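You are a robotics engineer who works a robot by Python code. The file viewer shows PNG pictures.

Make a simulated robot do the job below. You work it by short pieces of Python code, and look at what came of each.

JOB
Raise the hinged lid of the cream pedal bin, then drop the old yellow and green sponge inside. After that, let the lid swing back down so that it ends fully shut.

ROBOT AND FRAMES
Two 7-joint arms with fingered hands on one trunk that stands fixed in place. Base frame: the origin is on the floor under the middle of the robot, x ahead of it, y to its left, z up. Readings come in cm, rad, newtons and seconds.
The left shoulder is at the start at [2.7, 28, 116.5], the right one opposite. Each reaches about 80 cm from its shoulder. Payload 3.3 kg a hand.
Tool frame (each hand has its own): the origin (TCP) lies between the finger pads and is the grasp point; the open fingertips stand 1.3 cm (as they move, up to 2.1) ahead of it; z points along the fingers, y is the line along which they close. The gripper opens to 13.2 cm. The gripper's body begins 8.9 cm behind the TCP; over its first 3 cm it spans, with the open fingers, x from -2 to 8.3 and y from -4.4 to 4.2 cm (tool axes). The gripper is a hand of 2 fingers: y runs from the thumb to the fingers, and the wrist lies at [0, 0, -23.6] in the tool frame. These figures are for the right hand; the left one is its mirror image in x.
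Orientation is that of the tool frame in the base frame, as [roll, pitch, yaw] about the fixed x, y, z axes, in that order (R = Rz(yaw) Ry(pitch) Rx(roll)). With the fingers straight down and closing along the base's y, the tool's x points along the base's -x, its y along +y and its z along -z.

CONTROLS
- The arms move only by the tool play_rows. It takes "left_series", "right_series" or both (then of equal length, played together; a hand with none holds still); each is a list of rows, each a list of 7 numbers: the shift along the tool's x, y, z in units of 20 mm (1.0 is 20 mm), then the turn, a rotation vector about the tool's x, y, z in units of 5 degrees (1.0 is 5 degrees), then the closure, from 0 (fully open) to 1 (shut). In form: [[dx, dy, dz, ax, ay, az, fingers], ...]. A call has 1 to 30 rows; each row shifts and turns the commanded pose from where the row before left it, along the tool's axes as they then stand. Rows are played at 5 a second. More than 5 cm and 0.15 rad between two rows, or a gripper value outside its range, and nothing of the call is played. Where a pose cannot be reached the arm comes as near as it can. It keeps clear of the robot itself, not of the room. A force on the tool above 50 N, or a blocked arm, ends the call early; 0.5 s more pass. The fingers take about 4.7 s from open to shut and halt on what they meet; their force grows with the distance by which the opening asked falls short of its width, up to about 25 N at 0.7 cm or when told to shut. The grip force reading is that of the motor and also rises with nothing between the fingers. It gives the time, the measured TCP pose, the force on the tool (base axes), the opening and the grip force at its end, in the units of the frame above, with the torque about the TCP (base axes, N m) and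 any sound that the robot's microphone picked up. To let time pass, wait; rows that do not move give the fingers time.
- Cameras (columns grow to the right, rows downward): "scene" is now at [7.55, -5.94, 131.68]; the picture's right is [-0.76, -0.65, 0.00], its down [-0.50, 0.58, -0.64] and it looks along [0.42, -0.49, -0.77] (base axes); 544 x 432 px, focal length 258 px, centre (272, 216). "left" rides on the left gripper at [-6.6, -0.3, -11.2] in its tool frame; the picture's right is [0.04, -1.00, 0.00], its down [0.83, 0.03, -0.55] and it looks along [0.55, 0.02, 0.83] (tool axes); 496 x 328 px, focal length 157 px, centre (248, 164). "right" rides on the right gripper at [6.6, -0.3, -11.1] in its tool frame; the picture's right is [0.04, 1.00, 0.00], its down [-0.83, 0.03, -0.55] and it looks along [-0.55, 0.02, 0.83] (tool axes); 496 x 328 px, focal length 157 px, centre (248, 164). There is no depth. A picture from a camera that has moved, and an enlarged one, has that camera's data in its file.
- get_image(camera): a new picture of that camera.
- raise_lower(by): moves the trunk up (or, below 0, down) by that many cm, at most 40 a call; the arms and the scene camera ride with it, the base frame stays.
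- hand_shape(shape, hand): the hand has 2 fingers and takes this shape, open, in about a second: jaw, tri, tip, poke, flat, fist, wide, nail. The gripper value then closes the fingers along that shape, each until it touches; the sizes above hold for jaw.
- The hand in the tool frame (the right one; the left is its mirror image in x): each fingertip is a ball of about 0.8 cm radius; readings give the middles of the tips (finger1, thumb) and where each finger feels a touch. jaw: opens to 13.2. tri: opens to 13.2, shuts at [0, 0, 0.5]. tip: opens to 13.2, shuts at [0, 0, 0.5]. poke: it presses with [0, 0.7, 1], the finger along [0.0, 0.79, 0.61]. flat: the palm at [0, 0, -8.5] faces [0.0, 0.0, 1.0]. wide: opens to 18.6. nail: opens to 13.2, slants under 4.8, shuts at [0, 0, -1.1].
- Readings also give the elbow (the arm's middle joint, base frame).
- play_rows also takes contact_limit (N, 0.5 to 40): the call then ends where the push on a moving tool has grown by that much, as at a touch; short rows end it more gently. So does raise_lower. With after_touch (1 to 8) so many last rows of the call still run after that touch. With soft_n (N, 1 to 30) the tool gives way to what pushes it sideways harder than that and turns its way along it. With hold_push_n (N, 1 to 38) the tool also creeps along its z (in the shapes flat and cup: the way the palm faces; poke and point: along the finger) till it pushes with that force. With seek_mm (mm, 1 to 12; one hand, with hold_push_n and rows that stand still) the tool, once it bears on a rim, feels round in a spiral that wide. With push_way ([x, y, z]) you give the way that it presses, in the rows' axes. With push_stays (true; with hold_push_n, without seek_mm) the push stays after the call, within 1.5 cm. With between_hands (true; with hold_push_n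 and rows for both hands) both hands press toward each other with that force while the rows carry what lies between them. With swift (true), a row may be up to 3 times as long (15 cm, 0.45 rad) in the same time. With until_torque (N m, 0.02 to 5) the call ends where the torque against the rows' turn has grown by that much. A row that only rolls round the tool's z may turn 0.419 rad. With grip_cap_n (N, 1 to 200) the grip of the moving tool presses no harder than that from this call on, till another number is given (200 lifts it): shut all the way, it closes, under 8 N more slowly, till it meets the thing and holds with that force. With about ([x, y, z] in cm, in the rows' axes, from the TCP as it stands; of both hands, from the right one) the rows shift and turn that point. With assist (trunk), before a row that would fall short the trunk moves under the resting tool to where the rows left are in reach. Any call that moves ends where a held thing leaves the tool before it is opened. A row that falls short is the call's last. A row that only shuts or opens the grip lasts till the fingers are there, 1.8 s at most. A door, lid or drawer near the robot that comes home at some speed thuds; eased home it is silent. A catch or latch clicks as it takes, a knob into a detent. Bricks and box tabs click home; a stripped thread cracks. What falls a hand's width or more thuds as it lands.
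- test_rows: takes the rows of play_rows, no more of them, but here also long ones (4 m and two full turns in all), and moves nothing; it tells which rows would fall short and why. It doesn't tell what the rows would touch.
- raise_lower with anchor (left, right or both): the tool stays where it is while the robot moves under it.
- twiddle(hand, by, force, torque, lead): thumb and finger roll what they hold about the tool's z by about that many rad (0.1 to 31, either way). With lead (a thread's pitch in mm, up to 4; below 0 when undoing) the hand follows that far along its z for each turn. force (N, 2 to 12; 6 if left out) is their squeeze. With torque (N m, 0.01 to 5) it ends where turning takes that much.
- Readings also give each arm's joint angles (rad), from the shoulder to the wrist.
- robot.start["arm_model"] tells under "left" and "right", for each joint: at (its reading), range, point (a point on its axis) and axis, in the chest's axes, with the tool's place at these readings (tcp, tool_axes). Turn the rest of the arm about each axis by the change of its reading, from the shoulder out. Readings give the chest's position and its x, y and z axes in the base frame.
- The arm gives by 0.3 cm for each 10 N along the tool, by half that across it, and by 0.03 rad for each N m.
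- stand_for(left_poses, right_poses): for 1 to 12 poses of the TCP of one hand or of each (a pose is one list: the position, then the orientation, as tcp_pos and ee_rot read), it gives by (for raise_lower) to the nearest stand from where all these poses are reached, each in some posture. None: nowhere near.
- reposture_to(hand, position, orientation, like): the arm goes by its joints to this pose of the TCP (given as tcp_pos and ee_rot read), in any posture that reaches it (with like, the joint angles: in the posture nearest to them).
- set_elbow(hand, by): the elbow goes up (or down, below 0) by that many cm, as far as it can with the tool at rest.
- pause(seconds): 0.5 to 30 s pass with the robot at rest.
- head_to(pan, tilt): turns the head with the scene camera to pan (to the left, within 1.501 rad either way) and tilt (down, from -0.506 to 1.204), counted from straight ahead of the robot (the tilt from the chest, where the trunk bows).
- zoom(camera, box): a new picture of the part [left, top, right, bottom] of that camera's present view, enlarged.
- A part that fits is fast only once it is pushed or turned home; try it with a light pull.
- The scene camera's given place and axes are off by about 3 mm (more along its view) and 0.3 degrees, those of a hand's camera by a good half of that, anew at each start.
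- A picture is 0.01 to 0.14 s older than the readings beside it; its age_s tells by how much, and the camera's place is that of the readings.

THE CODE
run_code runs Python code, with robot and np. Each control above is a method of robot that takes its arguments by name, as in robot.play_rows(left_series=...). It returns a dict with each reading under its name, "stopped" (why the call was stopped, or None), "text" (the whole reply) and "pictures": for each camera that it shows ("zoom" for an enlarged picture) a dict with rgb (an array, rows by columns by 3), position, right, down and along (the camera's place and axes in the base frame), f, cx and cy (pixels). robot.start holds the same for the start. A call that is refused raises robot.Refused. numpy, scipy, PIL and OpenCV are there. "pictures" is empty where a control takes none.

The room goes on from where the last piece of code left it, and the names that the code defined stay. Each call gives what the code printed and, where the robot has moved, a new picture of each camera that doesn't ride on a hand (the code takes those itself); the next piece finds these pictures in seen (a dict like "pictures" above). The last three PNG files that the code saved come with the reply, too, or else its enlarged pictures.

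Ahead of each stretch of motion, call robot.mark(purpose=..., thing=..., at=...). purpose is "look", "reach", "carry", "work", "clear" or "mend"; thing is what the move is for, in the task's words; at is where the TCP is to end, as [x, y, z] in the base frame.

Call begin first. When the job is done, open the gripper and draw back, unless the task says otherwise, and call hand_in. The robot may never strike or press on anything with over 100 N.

Request:
begin()

```text
The code runs in /workdir/runs/start0.
time: 0.0
left_tcp_pos: [45.34, 27.98, 111.12]
left_ee_rot: [3.14, -0.001, 3.141]
left_wrist_force: [0.8, 0.0, -0.3]
left_moment: [0.01, -0.02, 0.0]
left_gripper_width: 13.18
left_gripper_force: 0.0
left_shape: jaw
left_fingertips: [[-0.01, 7.37, 0.55], [0.03, -7.46, 0.45]]
left_joint angles: [2.484, 0.157, -2.515, 1.127, -1.405, 1.07, -2.519]
left_elbow: [23.05, 30.64, 137.65]
right_tcp_pos: [30.4, -41.94, 111.26]
right_ee_rot: [-3.141, -0.001, -3.141]
right_wrist_force: [-0.3, -0.2, -0.6]
right_moment: [0.0, -0.01, 0.03]
right_gripper_width: 13.17
right_gripper_force: 0.1
right_shape: jaw
right_fingertips: [[0.0, 7.38, 0.49], [0.0, -7.42, 0.48]]
right_joint angles: [-0.07, 2.513, 0.328, 1.878, -1.307, 0.916, 0.658]
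right_elbow: [8.12, -44.46, 140.39]
trunk travel left (down, up): [-44.7, 31.4]
chest position: [1.1, -0.06, 116.51]
chest axes: [[0.9993, 0.0, -0.0375], [0.0, 1.0, 0.0009], [0.0375, -0.0009, 0.9993]]
head pan, tilt: [-0.857, 0.871]
at 0 s; pictures: scene
```

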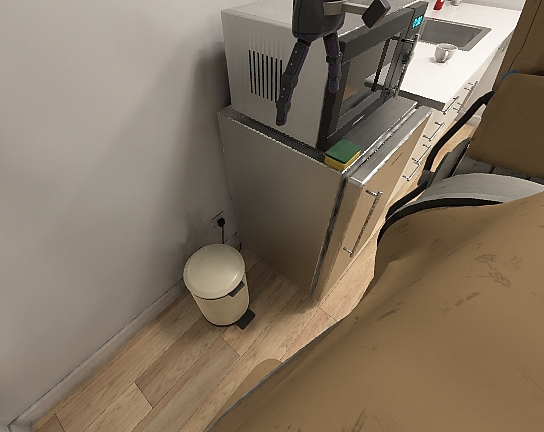

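```python
from PIL import Image
import json
print({k:v for k,v in robot.start.items() if k not in('pictures','text')})
def save(p,name,s=1):
    im=Image.fromarray(p['rgb'].astype(np.uint8))
    if s!=1: im=im.resize((int(im.width*s),int(im.height*s)),Image.LANCZOS)
    im.save(name)
def info(p): return {k:(np.round(v,4).tolist() if k!='rgb' else v.shape) for k,v in p.items()}
S0=robot.start['pictures']['scene']
print(info(S0))
r=robot.zoom(camera='scene',box=[160,220,290,350]); Zb=r['pictures']['zoom']; print(info(Zb)); save(Zb,'zb.png',2)
r=robot.get_image(camera='right'); R0=r['pictures']['right']; print(info(R0)); save(R0,'r0.png',2)
r=robot.get_image(camera='left'); L0=r['pictures']['left']; print(info(L0)); save(L0,'l0.png',2)
```

```text
{'stopped': None, 'time': 0.0, 'left_tcp_pos': [45.34, 27.98, 111.12], 'left_ee_rot': [3.14, -0.001, 3.141], 'left_wrist_force': [0.8, 0.0, -0.3], 'left_moment': [0.01, -0.02, 0.0], 'left_gripper_width': 13.18, 'left_gripper_force': 0.0, 'left_shape': 'jaw', 'left_fingertips': [[-0.01, 7.37, 0.55], [0.03, -7.46, 0.45]], 'left_joint angles': [2.484, 0.157, -2.515, 1.127, -1.405, 1.07, -2.519], 'left_elbow': [23.05, 30.64, 137.65], 'right_tcp_pos': [30.4, -41.94, 111.26], 'right_ee_rot': [-3.141, -0.001, -3.141], 'right_wrist_force': [-0.3, -0.2, -0.6], 'right_moment': [0.0, -0.01, 0.03], 'right_gripper_width': 13.17, 'right_gripper_force': 0.1, 'right_shape': 'jaw', 'right_fingertips': [[0.0, 7.38, 0.49], [0.0, -7.42, 0.48]], 'right_joint angles': [-0.07, 2.513, 0.328, 1.878, -1.307, 0.916, 0.658], 'right_elbow': [8.12, -44.46, 140.39], 'trunk travel left (down, up)': [-44.7, 31.4], 'chest position': [1.1, -0.06, 116.51], 'chest axes': [[0.9993, 0.0, -0.0375], [0.0, 1.0, 0.0009], [0.0375, -0.0009, 0.9993]], 'head pan, tilt': [-0.857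, 0.871], 'arm_model': {'left': {'at': [2.4836, 0.15691, -2.51432, 1.12836, -1.40464, 1.07076, -2.51938], 'range': [[-1.15192, 2.96706], [-0.40143, 2.56563], [-2.56563, 2.56563], [0.03491, 2.51327], [-1.46608, 1.46608], [-2.00713, 2.00713], [-3.00197, 3.00197]], 'point': [[1.61, 21.52, 0.07], [1.61, 28.12, 0.06], [6.87, 29.49, 6.9], [21.1, 31.05, 21.68], [39.39, 23.1, 23.33], [43.14, 28.14, 20.08], [43.36, 28.14, 14.58]], 'axis': [[0.0, -1.0, 0.0009], [-0.7932, 0.0006, 0.6089], [-0.6015, -0.1568, -0.7834], [0.3886, 0.7993, -0.4584], [-0.2447, -0.3901, -0.8877], [-0.8118, 0.583, -0.0325], [-0.0395, 0.0007, 0.9992]], 'slides': [False, False, False, False, False, False, False], 'tcp': [44.08, 28.13, -3.54], 'tool_axes': [[-0.9992, 0.0002, -0.0395], [0.0002, 1.0, -0.0007], [0.0395, -0.0007, -0.9992]]}, 'right': {'at': [-0.06964, 2.5124, 0.32882, 1.87763, -1.30795, 0.91595, 0.65764], 'range': [[-1.15192, 2.96706], [-0.40143, 2.56563], [-2.56563, 2.56563], [0.03491, 2.51327], [-1.46608, 1.46608], [-2.00713, 2.00713], [-3.00197, 3.00197]], 'point': [[1.61, -21.32, 0.1], [1.61, -27.92, 0.11], [2.08, -33.06, 7.16], [5.88, -44.3, 23.98], [24.59, -37.21, 23.82], [28.19, -41.66, 19.66], [28.41, -41.67, 14.16]], 'axis': [[0.0, -1.0, 0.0009], [-0.9978, 0.0001, 0.0663], [0.0536, -0.5877, 0.8073], [-0.2853, 0.7657, 0.5764], [0.3402, -0.4813, 0.8078], [0.7911, 0.6109, 0.0309], [0.0398, -0.001, -0.9992]], 'slides': [False, False, False, False, False, False, False], 'tcp': [29.13, -41.69, -3.96], 'tool_axes': [[-0.9992, 0.0004, -0.0398], [0.0004, 1.0, -0.001], [0.0398, -0.001, -0.9992]]}}}
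{'position': [7.55, -5.94, 131.68], 'right': [-0.7564, -0.6541, 0.0019], 'down': [-0.5024, 0.579, -0.6421], 'along': [0.4189, -0.4866, -0.7666], 'f': 258.2, 'cx': 272.0, 'cy': 216.0, 'age_s': 0.029, 'rgb': (432, 544, 3)}
{'position': [7.55, -5.94, 131.68], 'right': [-0.7564, -0.6541, 0.0019], 'down': [-0.5024, 0.579, -0.6421], 'along': [0.4189, -0.4866, -0.7666], 'f': 858.2, 'cx': 428.2, 'cy': -13.3, 'age_s': 0.029, 'rgb': (432, 544, 3)}
{'position': [23.88, -42.24, 122.44], 'right': [-0.0405, 0.9992, -0.0002], 'down': [0.8337, 0.034, 0.5512], 'along': [0.5507, 0.0222, -0.8344], 'f': 157.2, 'cx': 248.0, 'cy': 164.0, 'age_s': 0.043, 'rgb': (328, 496, 3)}
{'position': [51.88, 27.79, 122.28], 'right': [-0.041, -0.9992, -0.0013], 'down': [-0.8314, 0.0334, 0.5546], 'along': [-0.5541, 0.0238, -0.8321], 'f': 157.2, 'cx': 248.0, 'cy': 164.0, 'age_s': 0.018, 'rgb': (328, 496, 3)}
at 0 s; pictures: zb.png, r0.png, l0.png
```

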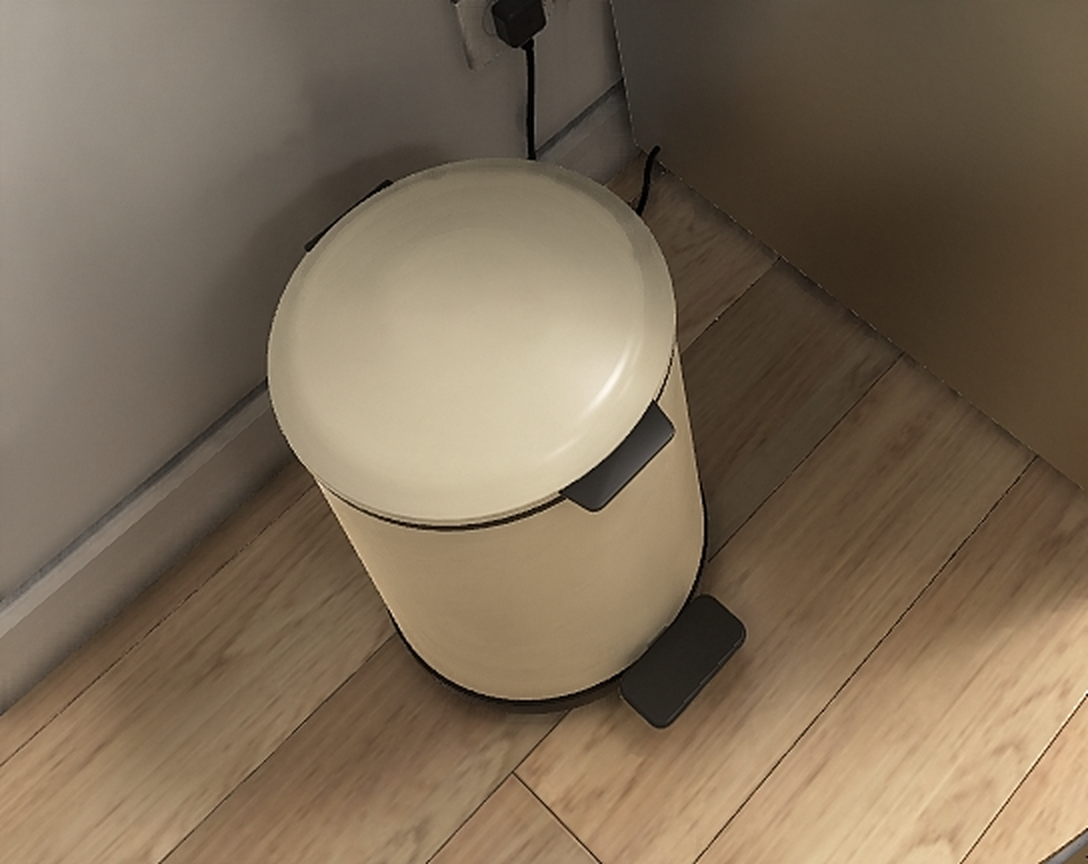

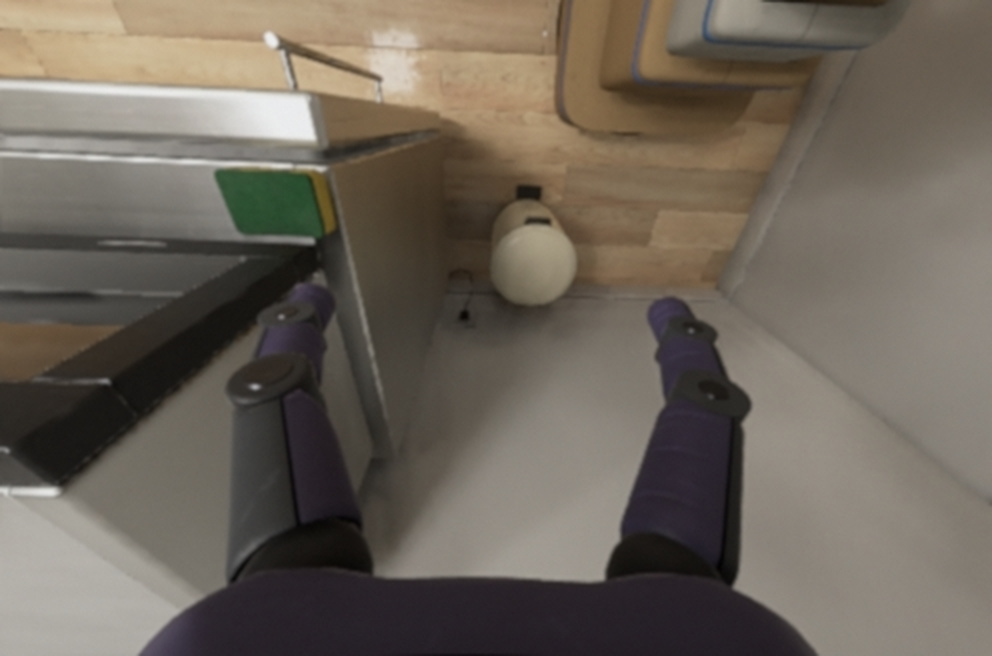

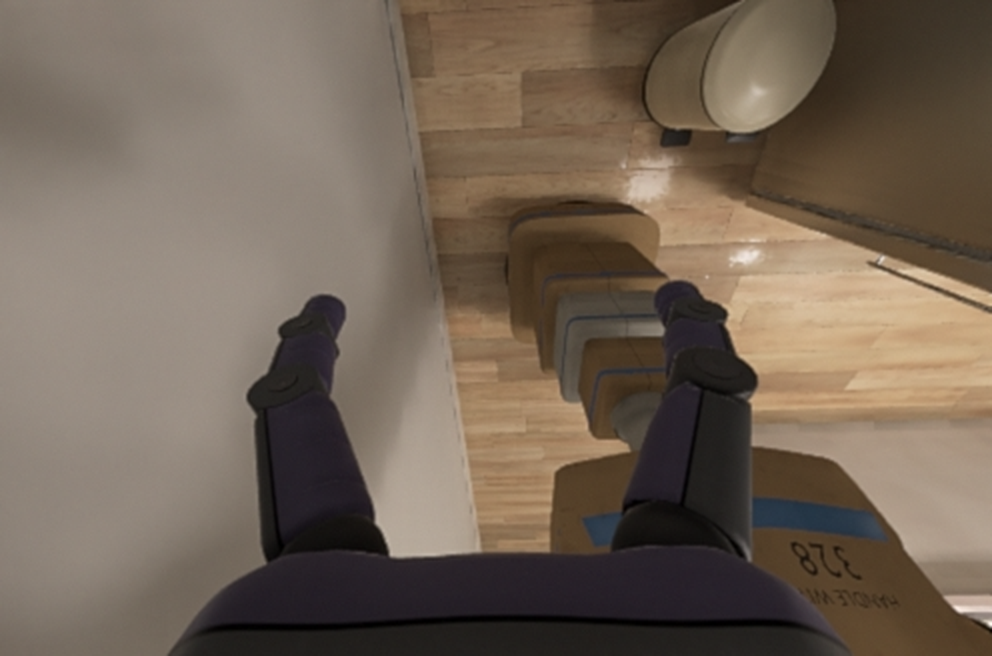

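```python
def Z(cam,box,name,s=2):
    r=robot.zoom(camera=cam,box=box); p=r['pictures']['zoom']; print(name,info(p)); save(p,name,s); return p
Rb=Z('right',[221,85,311,160],'rb.png')
Lb=Z('left',[315,0,425,80],'lb.png')
Ss=Z('scene',[303,120,383,190],'ss.png')
```

```text
rb.png {'position': [23.88, -42.24, 122.44], 'right': [-0.0405, 0.9992, -0.0002], 'down': [0.8337, 0.034, 0.5512], 'along': [0.5507, 0.0222, -0.8344], 'f': 687.4, 'cx': 169.3, 'cy': 345.5, 'age_s': 0.043, 'rgb': (328, 496, 3)}
lb.png {'position': [51.88, 27.79, 122.28], 'right': [-0.041, -0.9992, -0.0013], 'down': [-0.8314, 0.0334, 0.5546], 'along': [-0.5541, 0.0238, -0.8321], 'f': 644.4, 'cx': -252.2, 'cy': 672.4, 'age_s': 0.018, 'rgb': (328, 496, 3)}
ss.png {'position': [7.55, -5.94, 131.68], 'right': [-0.7564, -0.6541, 0.0019], 'down': [-0.5024, 0.579, -0.6421], 'along': [0.4189, -0.4866, -0.7666], 'f': 1593.8, 'cx': -166.2, 'cy': 592.5, 'age_s': 0.029, 'rgb': (432, 544, 3)}
at 0 s; pictures: rb.png, lb.png, ss.png
```

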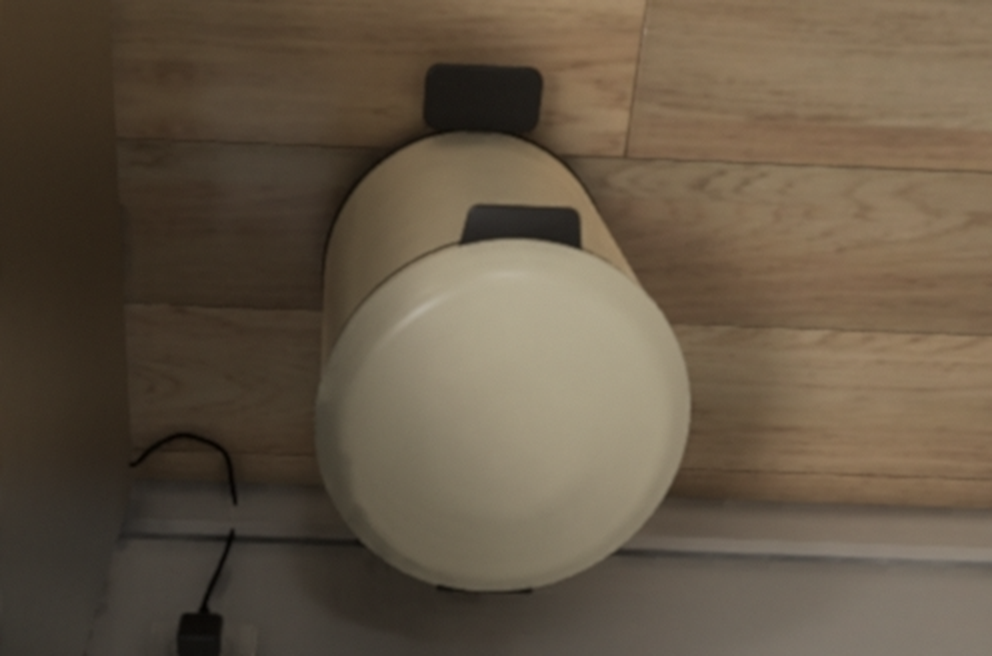

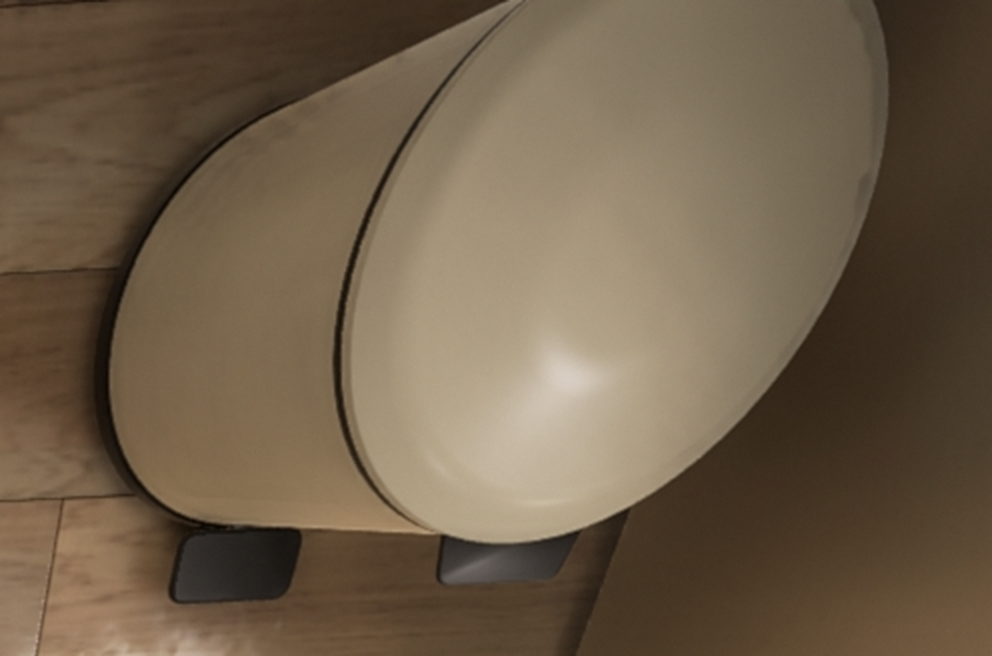

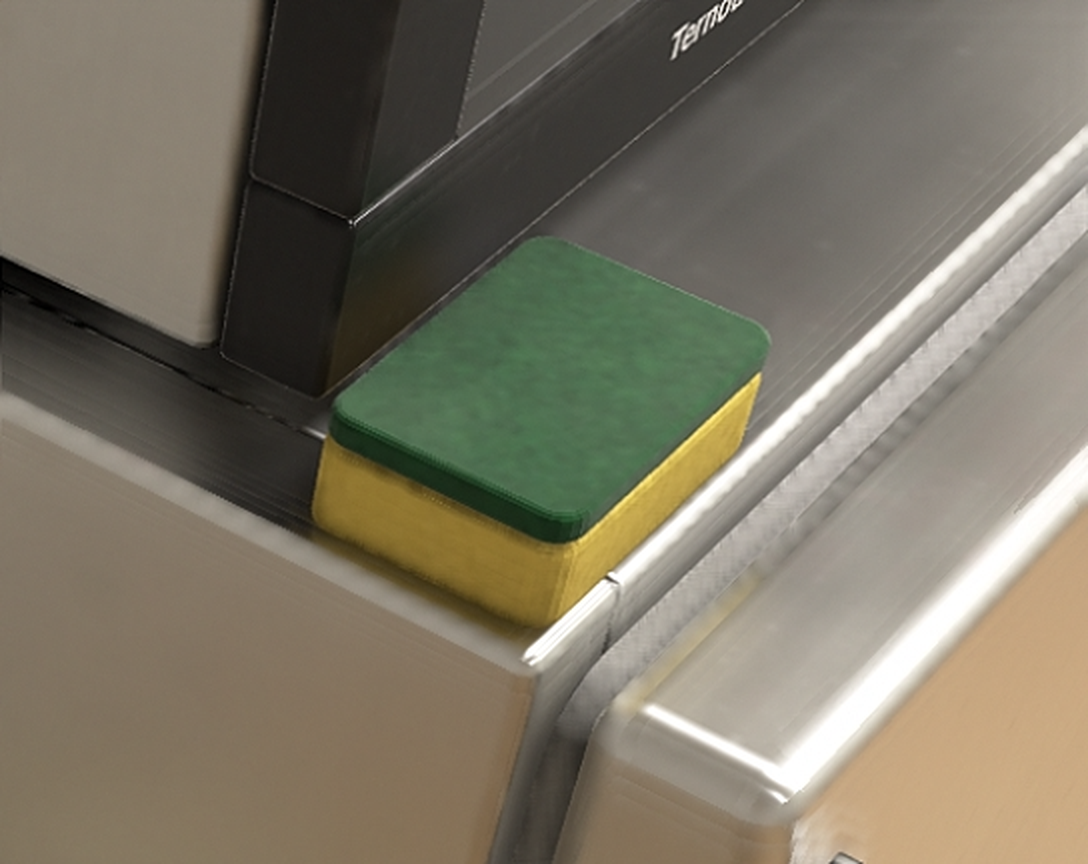

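```python
Rs=Z('right',[90,65,200,145],'rs.png')
Sm=Z('scene',[210,0,450,200],'sm.png')
```

```text
rs.png {'position': [23.88, -42.24, 122.44], 'right': [-0.0405, 0.9992, -0.0002], 'down': [0.8337, 0.034, 0.5512], 'along': [0.5507, 0.0222, -0.8344], 'f': 644.4, 'cx': 670.3, 'cy': 405.9, 'age_s': 0.043, 'rgb': (328, 496, 3)}
sm.png {'position': [7.55, -5.94, 131.68], 'right': [-0.7564, -0.6541, 0.0019], 'down': [-0.5024, 0.579, -0.6421], 'along': [0.4189, -0.4866, -0.7666], 'f': 557.8, 'cx': 146.7, 'cy': 466.6, 'age_s': 0.029, 'rgb': (432, 544, 3)}
at 0 s; pictures: rs.png, sm.png
```

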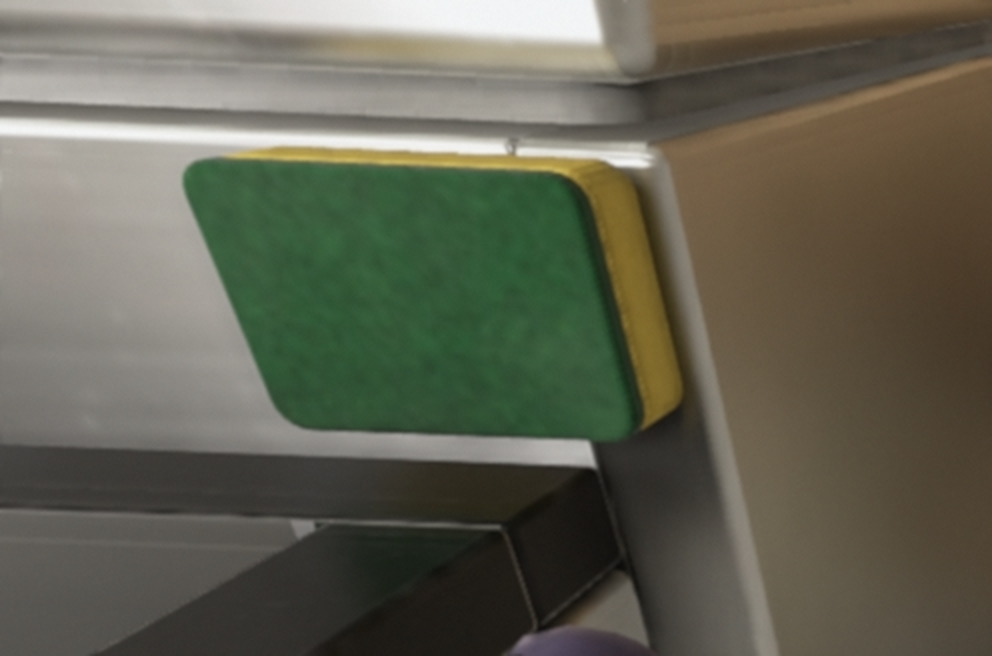

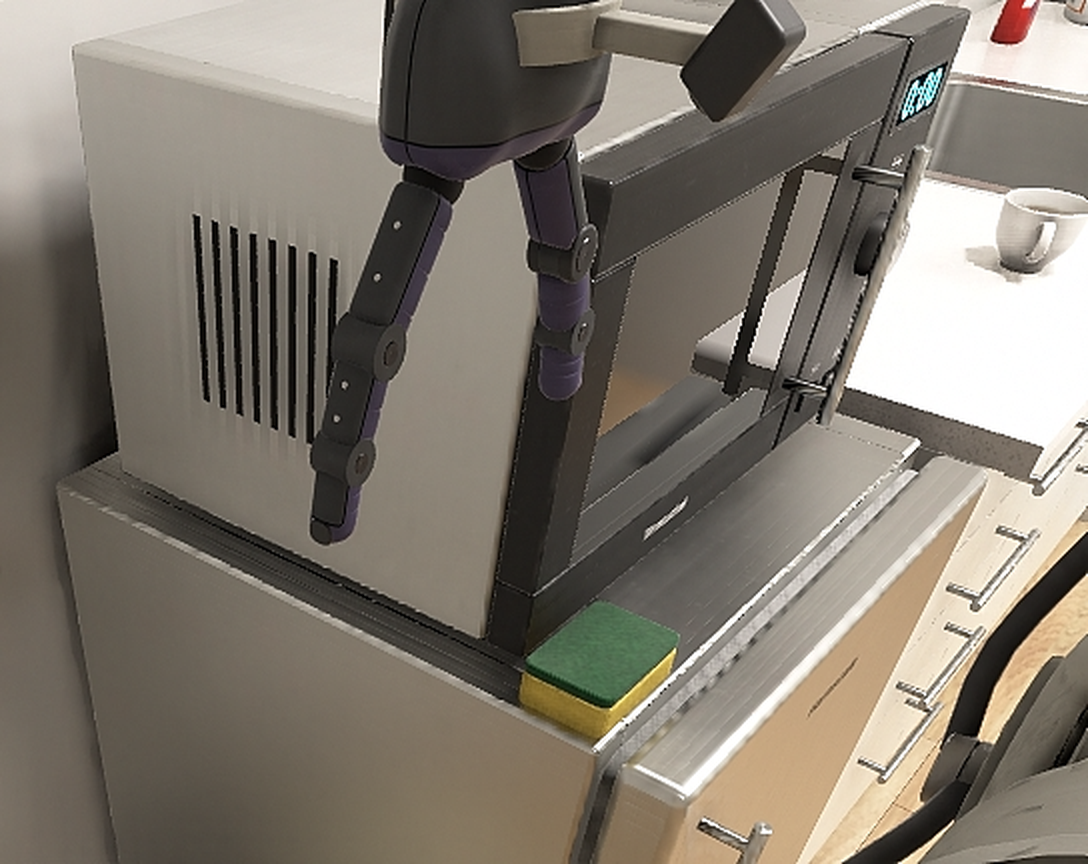

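```python
np.set_printoptions(precision=2,suppress=True)
def ray(p,u,v,s=2):
    u=u/s; v=v/s
    d=np.array(p['along'])+np.array(p['right'])*(u-p['cx'])/p['f']+np.array(p['down'])*(v-p['cy'])/p['f']
    return np.array(p['position'],float),d/np.linalg.norm(d)
def tri(*rs):
    A=np.zeros((3,3));b=np.zeros(3)
    for o,d in rs:
        M=np.eye(3)-np.outer(d,d);A+=M;b+=M@o
    x=np.linalg.solve(A,b)
    return x,[round(float(np.linalg.norm(np.cross(x-o,d))),2) for o,d in rs]
def onz(r,z): o,d=r; return o+d*(z-o[2])/d[2]
def onax(r,ax,val): o,d=r; return o+d*(val-o[ax])/d[ax]
def proj(p,X,s=2):
    X=np.atleast_2d(X)-np.array(p['position']); z=X@np.array(p['along'])
    return np.c_[(X@np.array(p['right']))/z*p['f']+p['cx'],(X@np.array(p['down']))/z*p['f']+p['cy']]*s
print('sponge top corners')
print(tri(ray(Ss,582,520),ray(Rs,578,170)))
print(tri(ray(Ss,323,408),ray(Rs,640,445)))
print(tri(ray(Ss,542,228),ray(Rs,285,428)))
print(tri(ray(Ss,783,332),ray(Rs,174,157)))
print('fridge corner',tri(ray(Ss,530,662),ray(Rs,655,153)))
print('mw bottom corner',tri(ray(Ss,325,397),ray(Rs,594,470)))
print('mw door bottom back',tri(ray(Ss,222,355),ray(Rs,622,560)))
print('mw seam',tri(ray(Ss,352,222),ray(Rs,503,529)))
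print('mw top front corner',tri(ray(Sm,610,182),ray(R0,0,450)))
print('mw top door back',tri(ray(Sm,583,165),ray(R0,58,490)))
print('fridge back corner',tri(ray(Sm,58,485),ray(R0,392,457)))
print('tab')
print(tri(ray(Zb,594,515),ray(Rb,580,208),ray(Lb,437,585)))
print(tri(ray(Zb,678,433),ray(Rb,470,203),ray(Lb,555,580)))
print(tri(ray(Zb,561,492),ray(Rb,581,248),ray(Lb,442,536)))
print(tri(ray(Zb,654,401),ray(Rb,460,244),ray(Lb,579,532)))
print('pedal')
print(tri(ray(Zb,660,733),ray(Rb,544,66),ray(Lb,166,604)))
print(tri(ray(Zb,752,632),ray(Rb,426,63),ray(Lb,288,598)))
print('hinge')
print(tri(ray(Zb,306,248),ray(Rb,532,593)))
print(tri(ray(Zb,389,180),ray(Rb,438,590)))
print('floor pt',tri(ray(Zb,513,773),ray(Rb,626,156),ray(Lb,63,499)))
```

```text
sponge top corners
(array([ 28.66, -60.28,  88.42]), [0.13, 0.13])
(array([ 35.51, -60.87,  87.71]), [0.13, 0.13])
(array([ 35.47, -70.38,  87.66]), [0.11, 0.11])
(array([ 28.94, -70.29,  87.73]), [0.05, 0.05])
fridge corner (array([ 28.82, -60.22,  84.38]), [0.04, 0.04])
mw bottom corner (array([ 36.78, -63.26,  86.11]), [0.19, 0.19])
mw door bottom back (array([ 39.62, -63.25,  85.96]), [0.15, 0.15])
mw seam (array([ 36.88, -63.35,  90.7 ]), [0.09, 0.09])
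mw top front corner (array([ 38.15, -65.76, 112.93]), [0.06, 0.06])
mw top door back (array([ 35.21, -57.12, 116.18]), [0.22, 0.22])
fridge back corner (array([ 81.58, -61.01,  83.55]), [0.14, 0.14])
tab
(array([ 44.94, -26.4 ,  35.48]), [0.23, 0.19, 0.13])
(array([ 44.91, -33.2 ,  35.39]), [0.23, 0.21, 0.13])
(array([ 47.41, -26.01,  35.33]), [0.11, 0.17, 0.12])
(array([ 47.34, -33.6 ,  35.53]), [0.14, 0.24, 0.16])
pedal
(array([ 41.93, -25.06,   3.95]), [0.22, 0.15, 0.11])
(array([ 41.94, -34.48,   4.14]), [0.28, 0.2, 0.14])
hinge
(array([ 72.09, -26.32,  35.36]), [0.17, 0.17])
(array([ 72.09, -33.14,  35.42]), [0.17, 0.17])
floor pt (array([ 49.16, -16.77,   0.15]), [0.25, 0.13, 0.14])
at 0 s; pictures: none, as the robot has not moved
```

```python
from scipy.spatial.transform import Rotation as Rot, Slerp
print('wall base', onz(ray(Zb,0,716),0), onz(ray(Zb,312,487),0), onz(ray(R0,716,286),0), onz(ray(R0,800,100),0), onz(ray(L0,420,130),0), onz(ray(L0,470,480),0))
print('robot base', onz(ray(R0,570,122),8), onz(ray(R0,650,133),8), onz(ray(L0,650,215),8), onz(ray(L0,515,215),8))
print('fridge door top corner', tri(ray(Sm,680,800),ray(R0,315,95)))
print('handle top',tri(ray(S0,381,194,1),ray(R0,270,39)),'bottom',tri(ray(S0,351,257,1),ray(R0,381,79)))
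print('mw top', onax(ray(Sm,610,182),1,-63.3), onax(ray(Sm,73,45),1,-63.3))
# lid outline fit
from scipy.optimize import least_squares
ptsZ=[(316,476),(380,514),(450,527),(520,514),(555,497),(662,385),(674,345)]
ptsL=[(520,2),(440,90),(380,190),(345,290),(338,370),(352,450),(390,505),(420,525)]
ptsR=[(440,250),(400,270),(360,303)]
def res(q):
    out=[]
    for p,pts in((Zb,ptsZ),(Lb,ptsL),(Rb,ptsR)):
        for u,v in pts:
            X=onz(ray(p,u,v),q[2]); out.append(np.hypot(X[0]-q[0],X[1]-q[1])-q[3])
    return out
s=least_squares(res,[59,-30,34,12]); print('rim',s.x,s.fun)
def Rzy(z,y):
    z=np.array(z,float); z/=np.linalg.norm(z); y=np.array(y,float); y-=z*(y@z); y/=np.linalg.norm(y)
    return np.c_[np.cross(y,z),y,z]
def pose(p,R): return [float(a) for a in list(p)+list(Rot.from_matrix(R).as_euler('xyz'))]
for z in ([0.5,-0.8,-0.3],[0.7,-0.7,0],[0.4,-0.9,0],[1,0,0],[0.5,-0.6,-0.6]):
  for y in ([0,0,1],[0,0,-1],[1,1,0],[-1,-1,0]):
    r=robot.stand_for(left_poses=[pose([45.5,-28,34],Rzy(z,y))]); print(z,y,r['text'][:150])
```

```text
wall base [80.48  5.43  0.  ] [ 77.34 -20.47   0.  ] [79.29 54.4   0.  ] [14.65 53.35  0.  ] [49.75 53.08  0.  ] [-154.71   54.37    0.  ]
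robot base [ 23.39 -19.74   8.  ] [25.22  5.48  8.  ] [ 21.39 -25.1    8.  ] [23.32 22.41  8.  ]
fridge door top corner (array([ 22.54, -60.14,  83.95]), [0.02, 0.02])
handle top (array([ 17.95, -65.45,  79.59]), [0.04, 0.04]) bottom (array([ 18.17, -64.44,  46.28]), [0.03, 0.03])
mw top [ 36.85 -63.3  113.66] [ 75.42 -63.3  113.75]
rim [ 59.3  -29.67  34.84  12.45] [ 0.01 -0.04  0.1   0.05 -0.08 -0.02  0.03  0.01 -0.06 -0.04  0.04 -0.01
  0.05  0.01 -0.03 -0.15 -0.03  0.15]
[0.5, -0.8, -0.3] [0, 0, 1] by: None
[0.5, -0.8, -0.3] [0, 0, -1] by: None
[0.5, -0.8, -0.3] [1, 1, 0] by: None
[0.5, -0.8, -0.3] [-1, -1, 0] by: None
[0.7, -0.7, 0] [0, 0, 1] by: None
[0.7, -0.7, 0] [0, 0, -1] by: None
solution.py:74: UserWarning: Gimbal lock detected. Setting third angle to zero since it is not possible to uniquely determine all angles.
[0.7, -0.7, 0] [1, 1, 0] by: None
[0.7, -0.7, 0] [-1, -1, 0] by: None
[0.4, -0.9, 0] [0, 0, 1] by: None
[0.4, -0.9, 0] [0, 0, -1] by: None
[0.4, -0.9, 0] [1, 1, 0] by: None
[0.4, -0.9, 0] [-1, -1, 0] by: None
[1, 0, 0] [0, 0, 1] by: None
[1, 0, 0] [0, 0, -1] by: None
[1, 0, 0] [1, 1, 0] by: None
[1, 0, 0] [-1, -1, 0] by: None
[0.5, -0.6, -0.6] [0, 0, 1] by: None
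[0.5, -0.6, -0.6] [0, 0, -1] by: None
[0.5, -0.6, -0.6] [1, 1, 0] by: None
[0.5, -0.6, -0.6] [-1, -1, 0] by: None
at 0 s; pictures: scene
```

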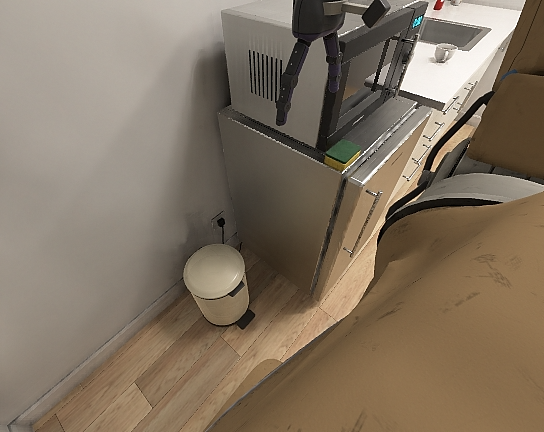

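```python
import warnings; warnings.filterwarnings('ignore')
import time
t=time.time()
def sf(side,p,z,y):
    r=robot.stand_for(**{side+'_poses':[pose(p,Rzy(z,y))]}); return r.get('by')
r=robot.stand_for(right_poses=[pose([45,-30,36],Rzy([0.5,0,-0.86],[0,1,0]))]); print(r)
for z in (50,40,30,20,15,10,5,0):
    print(z,[ (x,sf('right',[x,-28,z],[ (x-15)/75,0,-0.9],[0,1,0])) for x in (30,40,50,60,70,80)])
for y in (0,-5,-10,-15,-20,-25,-28):
    print(y,[ sf('left',[46,y,35],[46-xs,y-28,-37],[1,0,0]) for xs in (0,10,20,30,40)])
print(time.time()-t)
```

```text
{'stopped': None, 'text': 'by: -30.0', 'by': -30.0, 'pictures': {}}
50 [(30, -10.0), (40, -10.0), (50, -20.0), (60, -30.0), (70, -40.0), (80, None)]
40 [(30, -20.0), (40, -20.0), (50, -30.0), (60, -40.0), (70, -40.0), (80, None)]
30 [(30, -30.0), (40, -30.0), (50, -40.0), (60, -40.0), (70, -40.0), (80, None)]
20 [(30, -40.0), (40, -40.0), (50, -40.0), (60, -40.0), (70, None), (80, None)]
15 [(30, -40.0), (40, -40.0), (50, -40.0), (60, None), (70, None), (80, None)]
10 [(30, -40.0), (40, -40.0), (50, None), (60, None), (70, None), (80, None)]
5 [(30, -40.0), (40, None), (50, None), (60, None), (70, None), (80, None)]
0 [(30, None), (40, None), (50, None), (60, None), (70, None), (80, None)]
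0 [-40.0, -40.0, -40.0, -40.0, -40.0]
-5 [-40.0, -40.0, -40.0, -40.0, -40.0]
-10 [-40.0, -40.0, -40.0, -40.0, -40.0]
-15 [None, -40.0, -40.0, -40.0, -40.0]
-20 [None, None, -40.0, -40.0, -40.0]
-25 [None, None, None, None, None]
-28 [None, None, None, None, None]
3.7991044521331787
at 0 s; pictures: scene
```

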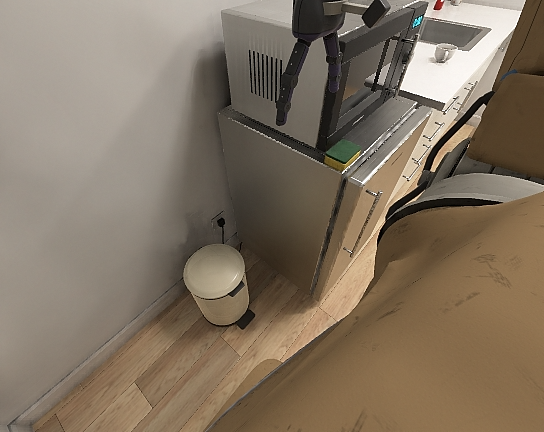

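```python
for x in (52,57):
  for zz in (40,44,48,52):
    out=[]
    for zd in ([0.1,-1,0],[0.1,-1,-0.3],[0.3,-1,-0.2],[0.3,-1,-0.5]):
        best=None
        for y in (-20,-22,-24,-26,-28,-30):
            b=sf('left',[x,y,zz],zd,[1,0,0])
            if b is None: break
            best=(y,b)
        out.append(best)
    print(x,zz,out)
# shoulder place from right reach at -40 and -30
for ang in (0,20,40,60,80):
    d=np.array([np.sin(np.radians(ang)),0,-np.cos(np.radians(ang))])
    print(ang,[(L,sf('right',np.array([22,-28,76.5])+L*d,d,[0,1,0])) for L in (60,64,68,70,72,74,76,78)])
```

```text
52 40 [None, None, None, (-22, -40.0)]
52 44 [None, None, (-22, -40.0), (-24, -40.0)]
52 48 [None, (-22, -40.0), (-26, -40.0), (-24, -40.0)]
52 52 [(-20, -40.0), (-24, -40.0), (-26, -40.0), (-24, -40.0)]
57 40 [None, None, None, None]
57 44 [None, None, None, None]
57 48 [None, None, None, (-20, -40.0)]
57 52 [None, None, (-22, -40.0), (-22, -40.0)]
0 [(60, -40.0), (64, -40.0), (68, -40.0), (70, -40.0), (72, -40.0), (74, -40.0), (76, -40.0), (78, None)]
20 [(60, -40.0), (64, -40.0), (68, -40.0), (70, -40.0), (72, -40.0), (74, None), (76, None), (78, None)]
40 [(60, -40.0), (64, -40.0), (68, -40.0), (70, None), (72, None), (74, None), (76, None), (78, None)]
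60 [(60, -40.0), (64, -40.0), (68, None), (70, None), (72, None), (74, None), (76, None), (78, None)]
80 [(60, -40.0), (64, -40.0), (68, None), (70, None), (72, None), (74, None), (76, None), (78, None)]
at 0 s; pictures: scene
```

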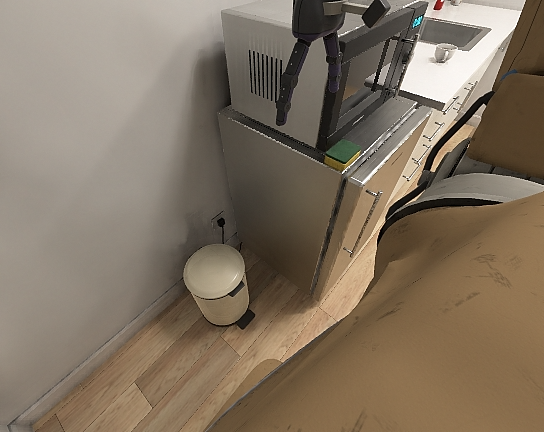

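```python
def maxreach(c,d,by):
    lo,hi=55,90
    for _ in range(7):
        m=(lo+hi)/2; b=sf('right',c+m*d,d,[0,1,0])
        if b is not None and b>=by-0.1: lo=m
        else: hi=m
    return c+lo*d
for by,c in ((0,[2.7,-28,116.5]),(-10,[2.7,-28,106.5]),(-20,[2.7,-28,96.5]),(-30,[5,-28,86.5]),(-40,[14,-28,75])):
    P=np.array([maxreach(np.array(c),np.array([np.sin(np.radians(a)),0,-np.cos(np.radians(a))]),by) for a in (10,25,40,55,70,80)])
    s=least_squares(lambda q:np.hypot(P[:,0]-q[0],P[:,2]-q[1])-q[2],[c[0],c[2],74]); print(by,s.x,s.fun)
    s=least_squares(lambda q:np.hypot(P[:,0]-q[0],P[:,2]-q[1])-75,[c[0],c[2]]); print('   ',s.x,s.fun)
```

```text
0 [  2.7  116.5   68.95] [0. 0. 0. 0. 0. 0.]
    [ -1.97 121.11] [-0.61  0.13  0.48  0.42 -0.04 -0.56]
-10 [  3.09 106.99  69.68] [-0.04  0.09 -0.06  0.05 -0.11  0.07]
    [ -0.99 111.07] [-0.59  0.21  0.37  0.43 -0.14 -0.43]
-20 [ 5.23 96.38 68.94] [ 0.04 -0.04 -0.05  0.06  0.05 -0.05]
    [  0.63 101.1 ] [-0.61  0.08  0.45  0.51  0.01 -0.64]
-30 [15.75 80.38 59.21] [-0.65  1.17 -0.06 -0.65 -0.23  0.42]
    [ 3.92 93.16] [-2.59  1.56  1.46  0.72 -0.34 -1.37]
-40 [ 9.15 76.34 77.52] [ 0.01 -0.02 -0.    0.02  0.   -0.01]
    [11.14 74.47] [ 0.27 -0.08 -0.2  -0.16  0.02  0.23]
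at 0 s; pictures: scene
```

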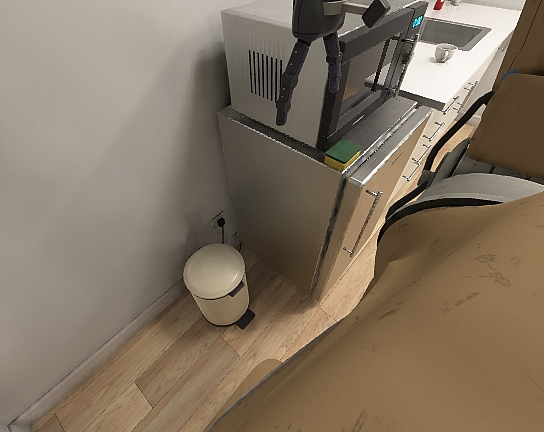

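```python
AM=robot.start['arm_model']
def fk(side,q,full=False):
    m=AM[side]; R=np.eye(3); t=np.zeros(3); pts=[]
    for i in range(7):
        a=np.array(m['axis'][i]); a/=np.linalg.norm(a); p=np.array(m['point'][i])
        pts.append(R@p+t)
        Ri=Rot.from_rotvec(a*(q[i]-m['at'][i])).as_matrix()
        t=t+R@(p-Ri@p); R=R@Ri
    P=R@np.array(m['tcp'])+t; T=R@np.array(m['tool_axes']).T
    return (P,T,np.array(pts)) if full else (P,T)
def chest(st): return np.array(st['chest position']),np.array(st['chest axes']).T
C0=chest(robot.start)
def ik(side,p,R,C,q0,w=0.02,qref=None):
    pc=C[1].T@(np.array(p)-C[0]); Rc=C[1].T@R; rg=np.array(AM[side]['range'])
    qref=q0 if qref is None else qref
    def f(q):
        P,T=fk(side,q); return np.r_[P-pc,20*Rot.from_matrix(T@Rc.T).as_rotvec(),w*(q-qref)]
    s=least_squares(f,np.clip(q0,rg[:,0]+.031,rg[:,1]-.031),bounds=(rg[:,0]+.03,rg[:,1]-.03))
    pts=fk(side,s.x,True)[2]@C[1].T+C[0]
    return s.x,np.linalg.norm(s.fun[:6]),pts
for c in [(582,520),(323,408),(542,228),(783,332)]: print(onz(ray(Ss,*c),87.7))
for c in [(578,170),(640,445),(285,428),(174,157)]: print(onz(ray(Rs,*c),87.7))
CL=(np.array([9.5,0,72.2]),Rot.from_euler('y',0.25).as_matrix())
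rng=np.random.default_rng(0)
def sols(side,p,R,C,n=8):
    rg=np.array(AM[side]['range']); out=[]
    for i in range(n):
        q,e,pts=ik(side,p,R,C,rng.uniform(rg[:,0],rg[:,1])); out.append((e,q,pts[3]))
    out.sort(key=lambda a:a[0]); return out
for zd in ([0.4,-0.85,-0.35],[0.45,-0.8,-0.4]):
  for sg in (1,-1):
    R=Rzy(zd,sg*np.cross([0,0,1],zd)); print('cam dir',-R[:,0])
    for e,q,el in sols('left',[55,-25,46],R,CL)[:3]: print(round(e,2),q,el)
```

```text
[ 28.89 -61.26  87.7 ]
[ 35.38 -60.92  87.7 ]
[ 35.34 -70.37  87.7 ]
[ 28.92 -70.37  87.7 ]
[ 28.88 -60.6   87.7 ]
[ 35.64 -60.84  87.7 ]
[ 35.56 -70.3   87.7 ]
[ 28.99 -70.29  87.7 ]
cam dir [ 0.15 -0.32  0.94]
0.0 [ 1.65 -0.27 -2.09  1.08  0.11 -0.23 -2.97] [37.94 18.11 66.03]
0.0 [ 1.65 -0.27 -2.09  1.08  0.11 -0.23 -2.97] [37.94 18.11 66.03]
0.0 [ 1.25 -0.2  -1.36  1.07 -0.24 -0.27  2.55] [35.04 19.57 57.43]
cam dir [-0.15  0.32 -0.94]
0.0 [ 0.92 -0.37 -0.71  1.04 -0.45 -0.46 -1.29] [29.2  15.81 52.49]
0.0 [ 1.37 -0.19 -1.57  1.08 -0.15 -0.24 -0.37] [36.36 19.79 59.75]
0.0 [ 0.92 -0.37 -0.71  1.04 -0.45 -0.46 -1.29] [29.2  15.81 52.49]
cam dir [ 0.2  -0.35  0.92]
0.0 [ 1.43 -0.22 -1.63  1.11 -0.18 -0.36  2.91] [36.8  19.09 61.26]
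0.0 [ 1.76 -0.33 -2.17  1.12  0.04 -0.33 -2.77] [37.74 16.54 68.6 ]
0.0 [ 0.93 -0.37 -0.8   1.09 -0.36 -0.57  1.93] [29.18 15.64 52.57]
cam dir [-0.2   0.35 -0.92]
0.0 [ 1.18 -0.24 -1.23  1.1  -0.3  -0.44 -0.69] [33.87 18.53 56.23]
0.0 [ 1.25 -0.23 -1.33  1.1  -0.27 -0.42 -0.57] [34.77 18.87 57.41]
0.0 [ 1.82 -0.37 -2.29  1.12  0.08 -0.34  0.5 ] [37.43 15.57 69.99]
at 0 s; pictures: none, as the robot has not moved
```

```python
for x in (53,56):
  for zz in (42,46,50):
    out=[]
    for zd in ([0.35,-0.9,-0.3],[0.45,-0.85,-0.3],[0.45,-0.8,-0.4]):
        best=None
        for y in (-20,-22,-24,-26,-28,-30):
            b=sf('left',[x,y,zz],zd,-np.cross([0,0,1],zd))
            if b is None: break
            best=(y,b)
        out.append(best)
    print(x,zz,out)
from scipy.interpolate import CubicSpline, PchipInterpolator
ST=dict(robot.start)
def upd(r):
    ST.update({k:v for k,v in r.items() if k not in('pictures',)}); return r
def cur(side): return np.array(ST[side+'_tcp_pos'],float),Rot.from_euler('xyz',ST[side+'_ee_rot']).as_matrix()
def path(wps,n,ease=True,ts=None):
    # wps: list of (p,R,g); smooth curve through them, n poses after the first
    P=np.array([w[0] for w in wps],float); Rs_=Rot.from_matrix(np.array([w[1] for w in wps])); G=np.array([w[2] for w in wps],float)
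    if ts is None:
        d=np.maximum(np.linalg.norm(np.diff(P,axis=0),axis=1),25*(Rs_[:-1].inv()*Rs_[1:]).magnitude())+1e-6
        ts=np.r_[0,np.cumsum(d)]/d.sum()
    ts=np.array(ts,float); ts[-1]=1
    u=np.arange(1,n+1)/n
    if ease:
        k=(np.arange(n)+.5)/n; v=np.minimum(1,np.minimum(k/0.2+0.15,(1-k)/0.3+0.1)); u=np.cumsum(v)/v.sum()
    u=np.clip(u,0,1)
    return list(zip(PchipInterpolator(ts,P)(u),Slerp(ts,Rs_)(u).as_matrix(),np.interp(u,ts,G)))
def rows(p0,R0_,poses):
    out=[]
    for p,R,g in poses:
        out.append([*map(float,R0_.T@(p-p0)/2),*map(float,np.degrees(Rot.from_matrix(R0_.T@R).as_rotvec())/5),float(np.clip(g,0,1))]); p0,R0_=p,R
    return out
def mx(rw): a=np.array(rw); return np.linalg.norm(a[:,:3],axis=1).max()*2,np.radians(np.linalg.norm(a[:,3:6],axis=1).max()*5)
def show(r): print(r['text'])
a=np.radians(20); Rpick=Rzy([np.sin(a),0,-np.cos(a)],[0,1,0]); Ppick=np.array([31.95,-65.6,86.8])
p,R=cur('right')
Ppre=Ppick-7*Rpick[:,2]
rw=rows(p,R,path([(p,R,0),([28.6,-60,102],Rpick,0),(Ppre,Rpick,0)],14)); print(mx(rw))
rw2=rows(Ppre,Rpick,path([(Ppre,Rpick,0),(Ppick,Rpick,0)],6))
show(robot.test_rows(right_series=rw+rw2))
print(ik('right',Ppick,Rpick,C0,np.array(ST['right_joint angles'])))
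```

```text
53 42 [(-22, -40.0), (-24, -40.0), (-24, -40.0)]
53 46 [(-26, -40.0), (-26, -40.0), (-26, -40.0)]
53 50 [(-26, -40.0), (-26, -40.0), (-26, -40.0)]
56 42 [None, (-20, -40.0), (-22, -40.0)]
56 46 [(-22, -40.0), (-24, -40.0), (-24, -40.0)]
56 50 [(-24, -40.0), (-26, -40.0), (-26, -40.0)]
(np.float64(2.9458275420110547), np.float64(0.04660004276718963))
every row is in reach
right fingertips at the last pose, as now bent (base frame): [[32.0, -58.0, 86.4], [32.0, -72.8, 86.4]]
(array([-0.  ,  1.92, -0.59,  1.53, -0.58,  0.36,  0.11]), np.float64(8.038195527908877e-05), array([[  2.71, -21.38, 116.53],
       [  2.71, -27.98, 116.53],
       [  2.83, -36.2 , 119.49],
       [  5.39, -55.91, 124.83],
       [ 21.35, -63.13, 115.15],
       [ 23.87, -65.59, 109.01],
       [ 25.75, -65.6 , 103.84]]))
at 0 s; pictures: scene
```

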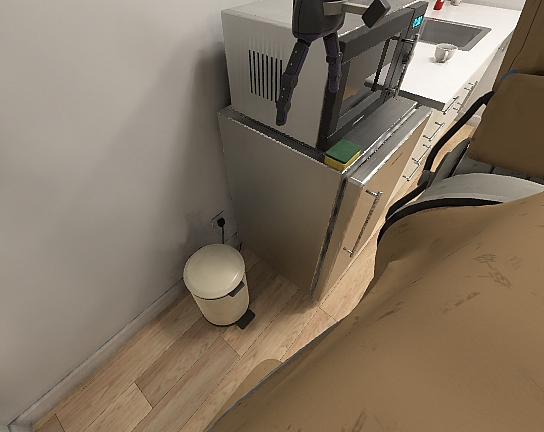

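```python
Csp=np.array([32.2,-65.6,86.05]); sp_in_R=Rpick.T@(Csp-Ppick)
def handover(c,zd):
    RL=Rzy(zd,-np.cross([0,0,1],zd)); Rsp=np.c_[-RL[:,1],-RL[:,2],RL[:,0]]
    RR=Rsp@Rpick; c=np.array(c,float)
    return c-2.6*RL[:,2],RL,c-RR@sp_in_R,RR
qR=np.array(ST['right_joint angles']); qL=np.array(ST['left_joint angles'])
for c in ([40,-10,97],[40,-14,97],[42,-12,100]):
    PL,RL,PR,RR=handover(c,[0.45,-0.85,-0.3])
    print(c,PL,PR,RR[:,2])
    q,e,pts=ik('left',PL,RL,C0,np.array([1.3,0,-1.5,1.3,0,0,-0.4])); print(q,e,pts[3],pts[5])
    q,e,pts=ik('right',PR,RR,C0,np.array([0,1.9,-.6,1.5,-.6,.4,0.1])); print(q,e,pts[3],pts[5])
    pl,Rl=cur('left'); pr,Rr=cur('right')
    a_=rows(pl,Rl,path([(pl,Rl,0),(PL-12*RL[:,2],RL,0.25),(PL,RL,0.25)],24)); print(mx(a_))
    b_=rows(pr,Rr,path([(pr,Rr,0),(PR,RR,0.25)],18)+[(PR,RR,.25)]*6)
    show(robot.test_rows(left_series=a_,right_series=b_))
b=np.radians(20); Rhook=Rzy([np.cos(b),0,-np.sin(b)],[0,1,0])
print(robot.stand_for(right_poses=[pose(p,Rhook) for p in ([40,-30,34],[45.5,-30,33.5],[48,-30,46],[55,-30,55],[62,-30,59])])['text'])
CL40=(np.array([8,0,76.7]),Rot.from_euler('y',0.22).as_matrix())
q=np.array([0,1.0,-.6,1.5,-.6,.4,0.1])
for p in ([40,-30,34],[45.5,-30,33.5],[48,-30,46],[55,-30,55],[62,-30,59]):
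    q,e,pts=ik('right',p,Rhook,CL,q); print(p,q,round(e,2),pts[3],pts[5])
```

```text
[40, -10, 97] [38.84 -7.81 97.77] [ 39.88 -10.31  97.72] [ 0.17  0.41 -0.9 ]
[ 1.23  0.48 -1.6   2.12 -0.1  -0.62 -0.27] 3.7883397064617706e-05 [ 27.91  39.08 106.58] [ 28.28  12.13 104.82]
[-1.12  2.54  1.35  2.02 -0.97  0.18  1.08] 0.5473745451125942 [ 26.31 -42.3  126.25] [ 35.58 -20.69 118.73]
(np.float64(2.682168009759753), np.float64(0.14280262763663898))
every row is in reach
left fingertips at the last pose, as now bent (base frame): [[32.4, -11.7, 97.8], [45.6, -4.7, 97.8]]
right fingertips at the last pose, as now bent (base frame): [[36.6, -3.7, 99.6], [43.2, -16.2, 95.2]]
[40, -14, 97] [ 38.84 -11.81  97.77] [ 39.88 -14.31  97.72] [ 0.17  0.41 -0.9 ]
[ 1.23  0.34 -1.59  2.03 -0.11 -0.67 -0.26] 3.749440365048356e-05 [ 29.07  35.09 105.99] [ 28.28   8.13 104.82]
[-0.84  2.54  0.92  2.06 -0.66  0.28  1.08] 0.00013555148671591063 [ 23.1  -42.72 131.49] [ 35.83 -23.94 118.92]
(np.float64(2.671254218997126), np.float64(0.14280262763663898))
every row is in reach
left fingertips at the last pose, as now bent (base frame): [[32.4, -15.6, 97.7], [45.6, -8.7, 97.8]]
right fingertips at the last pose, as now bent (base frame): [[36.6, -7.7, 99.6], [43.2, -20.2, 95.2]]
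[42, -12, 100] [ 40.84  -9.81 100.77] [ 41.88 -12.31 100.72] [ 0.17  0.41 -0.9 ]
[ 1.33  0.41 -1.55  2.05 -0.23 -0.6  -0.12] 4.195543497851929e-05 [ 29.54  36.99 109.06] [ 30.28  10.13 107.82]
[-1.07  2.54  1.38  1.9  -1.05  0.3   0.99] 0.0008109262095481126 [ 25.76 -42.29 127.52] [ 37.83 -21.94 121.92]
(np.float64(2.6822562846526004), np.float64(0.14280262763663898))
every row is in reach
left fingertips at the last pose, as now bent (base frame): [[34.4, -13.7, 100.7], [47.6, -6.7, 100.7]]
right fingertips at the last pose, as now bent (base frame): [[38.6, -5.7, 102.6], [45.2, -18.2, 98.2]]
by: -40.0
[40, -30, 34] [-0.52  0.42 -0.31  2.19  0.46 -0.18 -1.4 ] 0.0 [ -5.66 -38.92  50.58] [ 17.79 -30.    42.09]
[45.5, -30, 33.5] [-0.32  0.4  -0.31  2.1   0.4  -0.29 -1.36] 0.0 [ -1.22 -38.5   47.56] [ 23.29 -30.    41.59]
[48, -30, 46] [-0.23  0.17  0.02  2.48 -0.   -0.78 -1.39] 0.31 [  0.42 -32.98  45.13] [ 25.89 -30.06  53.71]
[55, -30, 55] [ 0.61  1.06 -0.65  2.48 -0.   -1.24 -0.39] 0.04 [ 18.77 -52.56  58.12] [ 32.82 -30.    63.07]
[62, -30, 59] [ 1.13  0.9  -0.63  2.23 -1.11 -1.11  0.49] 0.0 [ 27.46 -49.78  61.41] [ 39.79 -29.99  67.09]
at 0 s; pictures: scene
```

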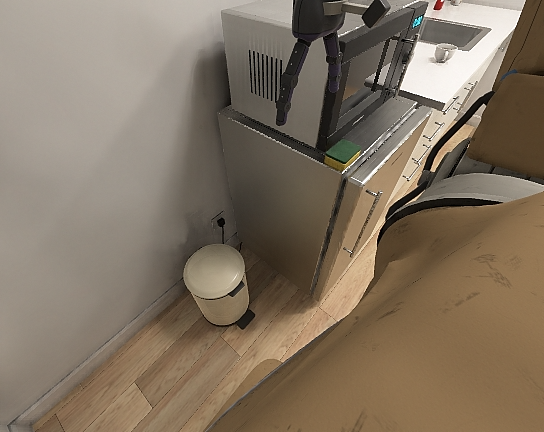

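```python
robot.mark(purpose='reach',thing='old yellow and green sponge',at=Ppick.tolist())
r=upd(robot.play_rows(right_series=rw)); show(r)
R1=robot.get_image(camera='right')['pictures']['right']
from PIL import ImageDraw
def overlay(p,name,lines,s=2):
    im=Image.fromarray(p['rgb'].astype(np.uint8)); im=im.resize((im.width*s,im.height*s),Image.LANCZOS); d=ImageDraw.Draw(im)
    for L in lines:
        uv=proj(p,np.array(L,float),s)
        if len(uv)>1: d.line([tuple(a) for a in uv],fill=(255,0,0),width=1)
        else: u,v=uv[0]; d.ellipse([u-3,v-3,u+3,v+3],outline=(255,0,0))
    im.save(name)
top=[[28.9,-60.85,87.7],[35.5,-60.85,87.7],[35.5,-70.35,87.7],[28.9,-70.35,87.7],[28.9,-60.85,87.7]]
overlay(R1,'r1.png',[top])
```

```text
time: 4.0
left_tcp_pos: [45.29, 27.96, 111.15]
left_ee_rot: [3.14, -0.001, 3.141]
left_wrist_force: [0.7, -0.3, -0.4]
left_moment: [0.02, -0.01, -0.01]
left_gripper_width: 13.18
left_gripper_force: 0.1
left_shape: jaw
left_fingertips: [[-0.01, 7.37, 0.55], [0.03, -7.46, 0.45]]
left_joint angles: [2.482, 0.157, -2.519, 1.126, -1.403, 1.073, -2.524]
left_elbow: [23.05, 30.64, 137.65]
right_tcp_pos: [29.46, -65.48, 93.48]
right_ee_rot: [-3.138, 0.349, -3.141]
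right_wrist_force: [-0.1, 0.7, 0.3]
right_moment: [-0.02, -0.04, -0.01]
right_gripper_width: 13.17
right_gripper_force: 0.0
right_shape: jaw
right_fingertips: [[0.0, 7.38, 0.49], [0.0, -7.42, 0.48]]
right_joint angles: [0.483, 1.969, -0.735, 1.613, -0.93, 0.367, -0.005]
right_elbow: [0.79, -55.61, 126.09]
right joints allow a turn about the tool's z of: [3.142, -4.014]
trunk travel left (down, up): [-44.7, 31.4]
chest position: [1.0, -0.22, 116.61]
chest axes: [[0.9993, 0.0001, -0.0369], [0.0, 1.0, 0.0018], [0.0369, -0.0018, 0.9993]]
head pan, tilt: [-0.857, 0.871]
at 4 s; pictures: scene, r1.png
```

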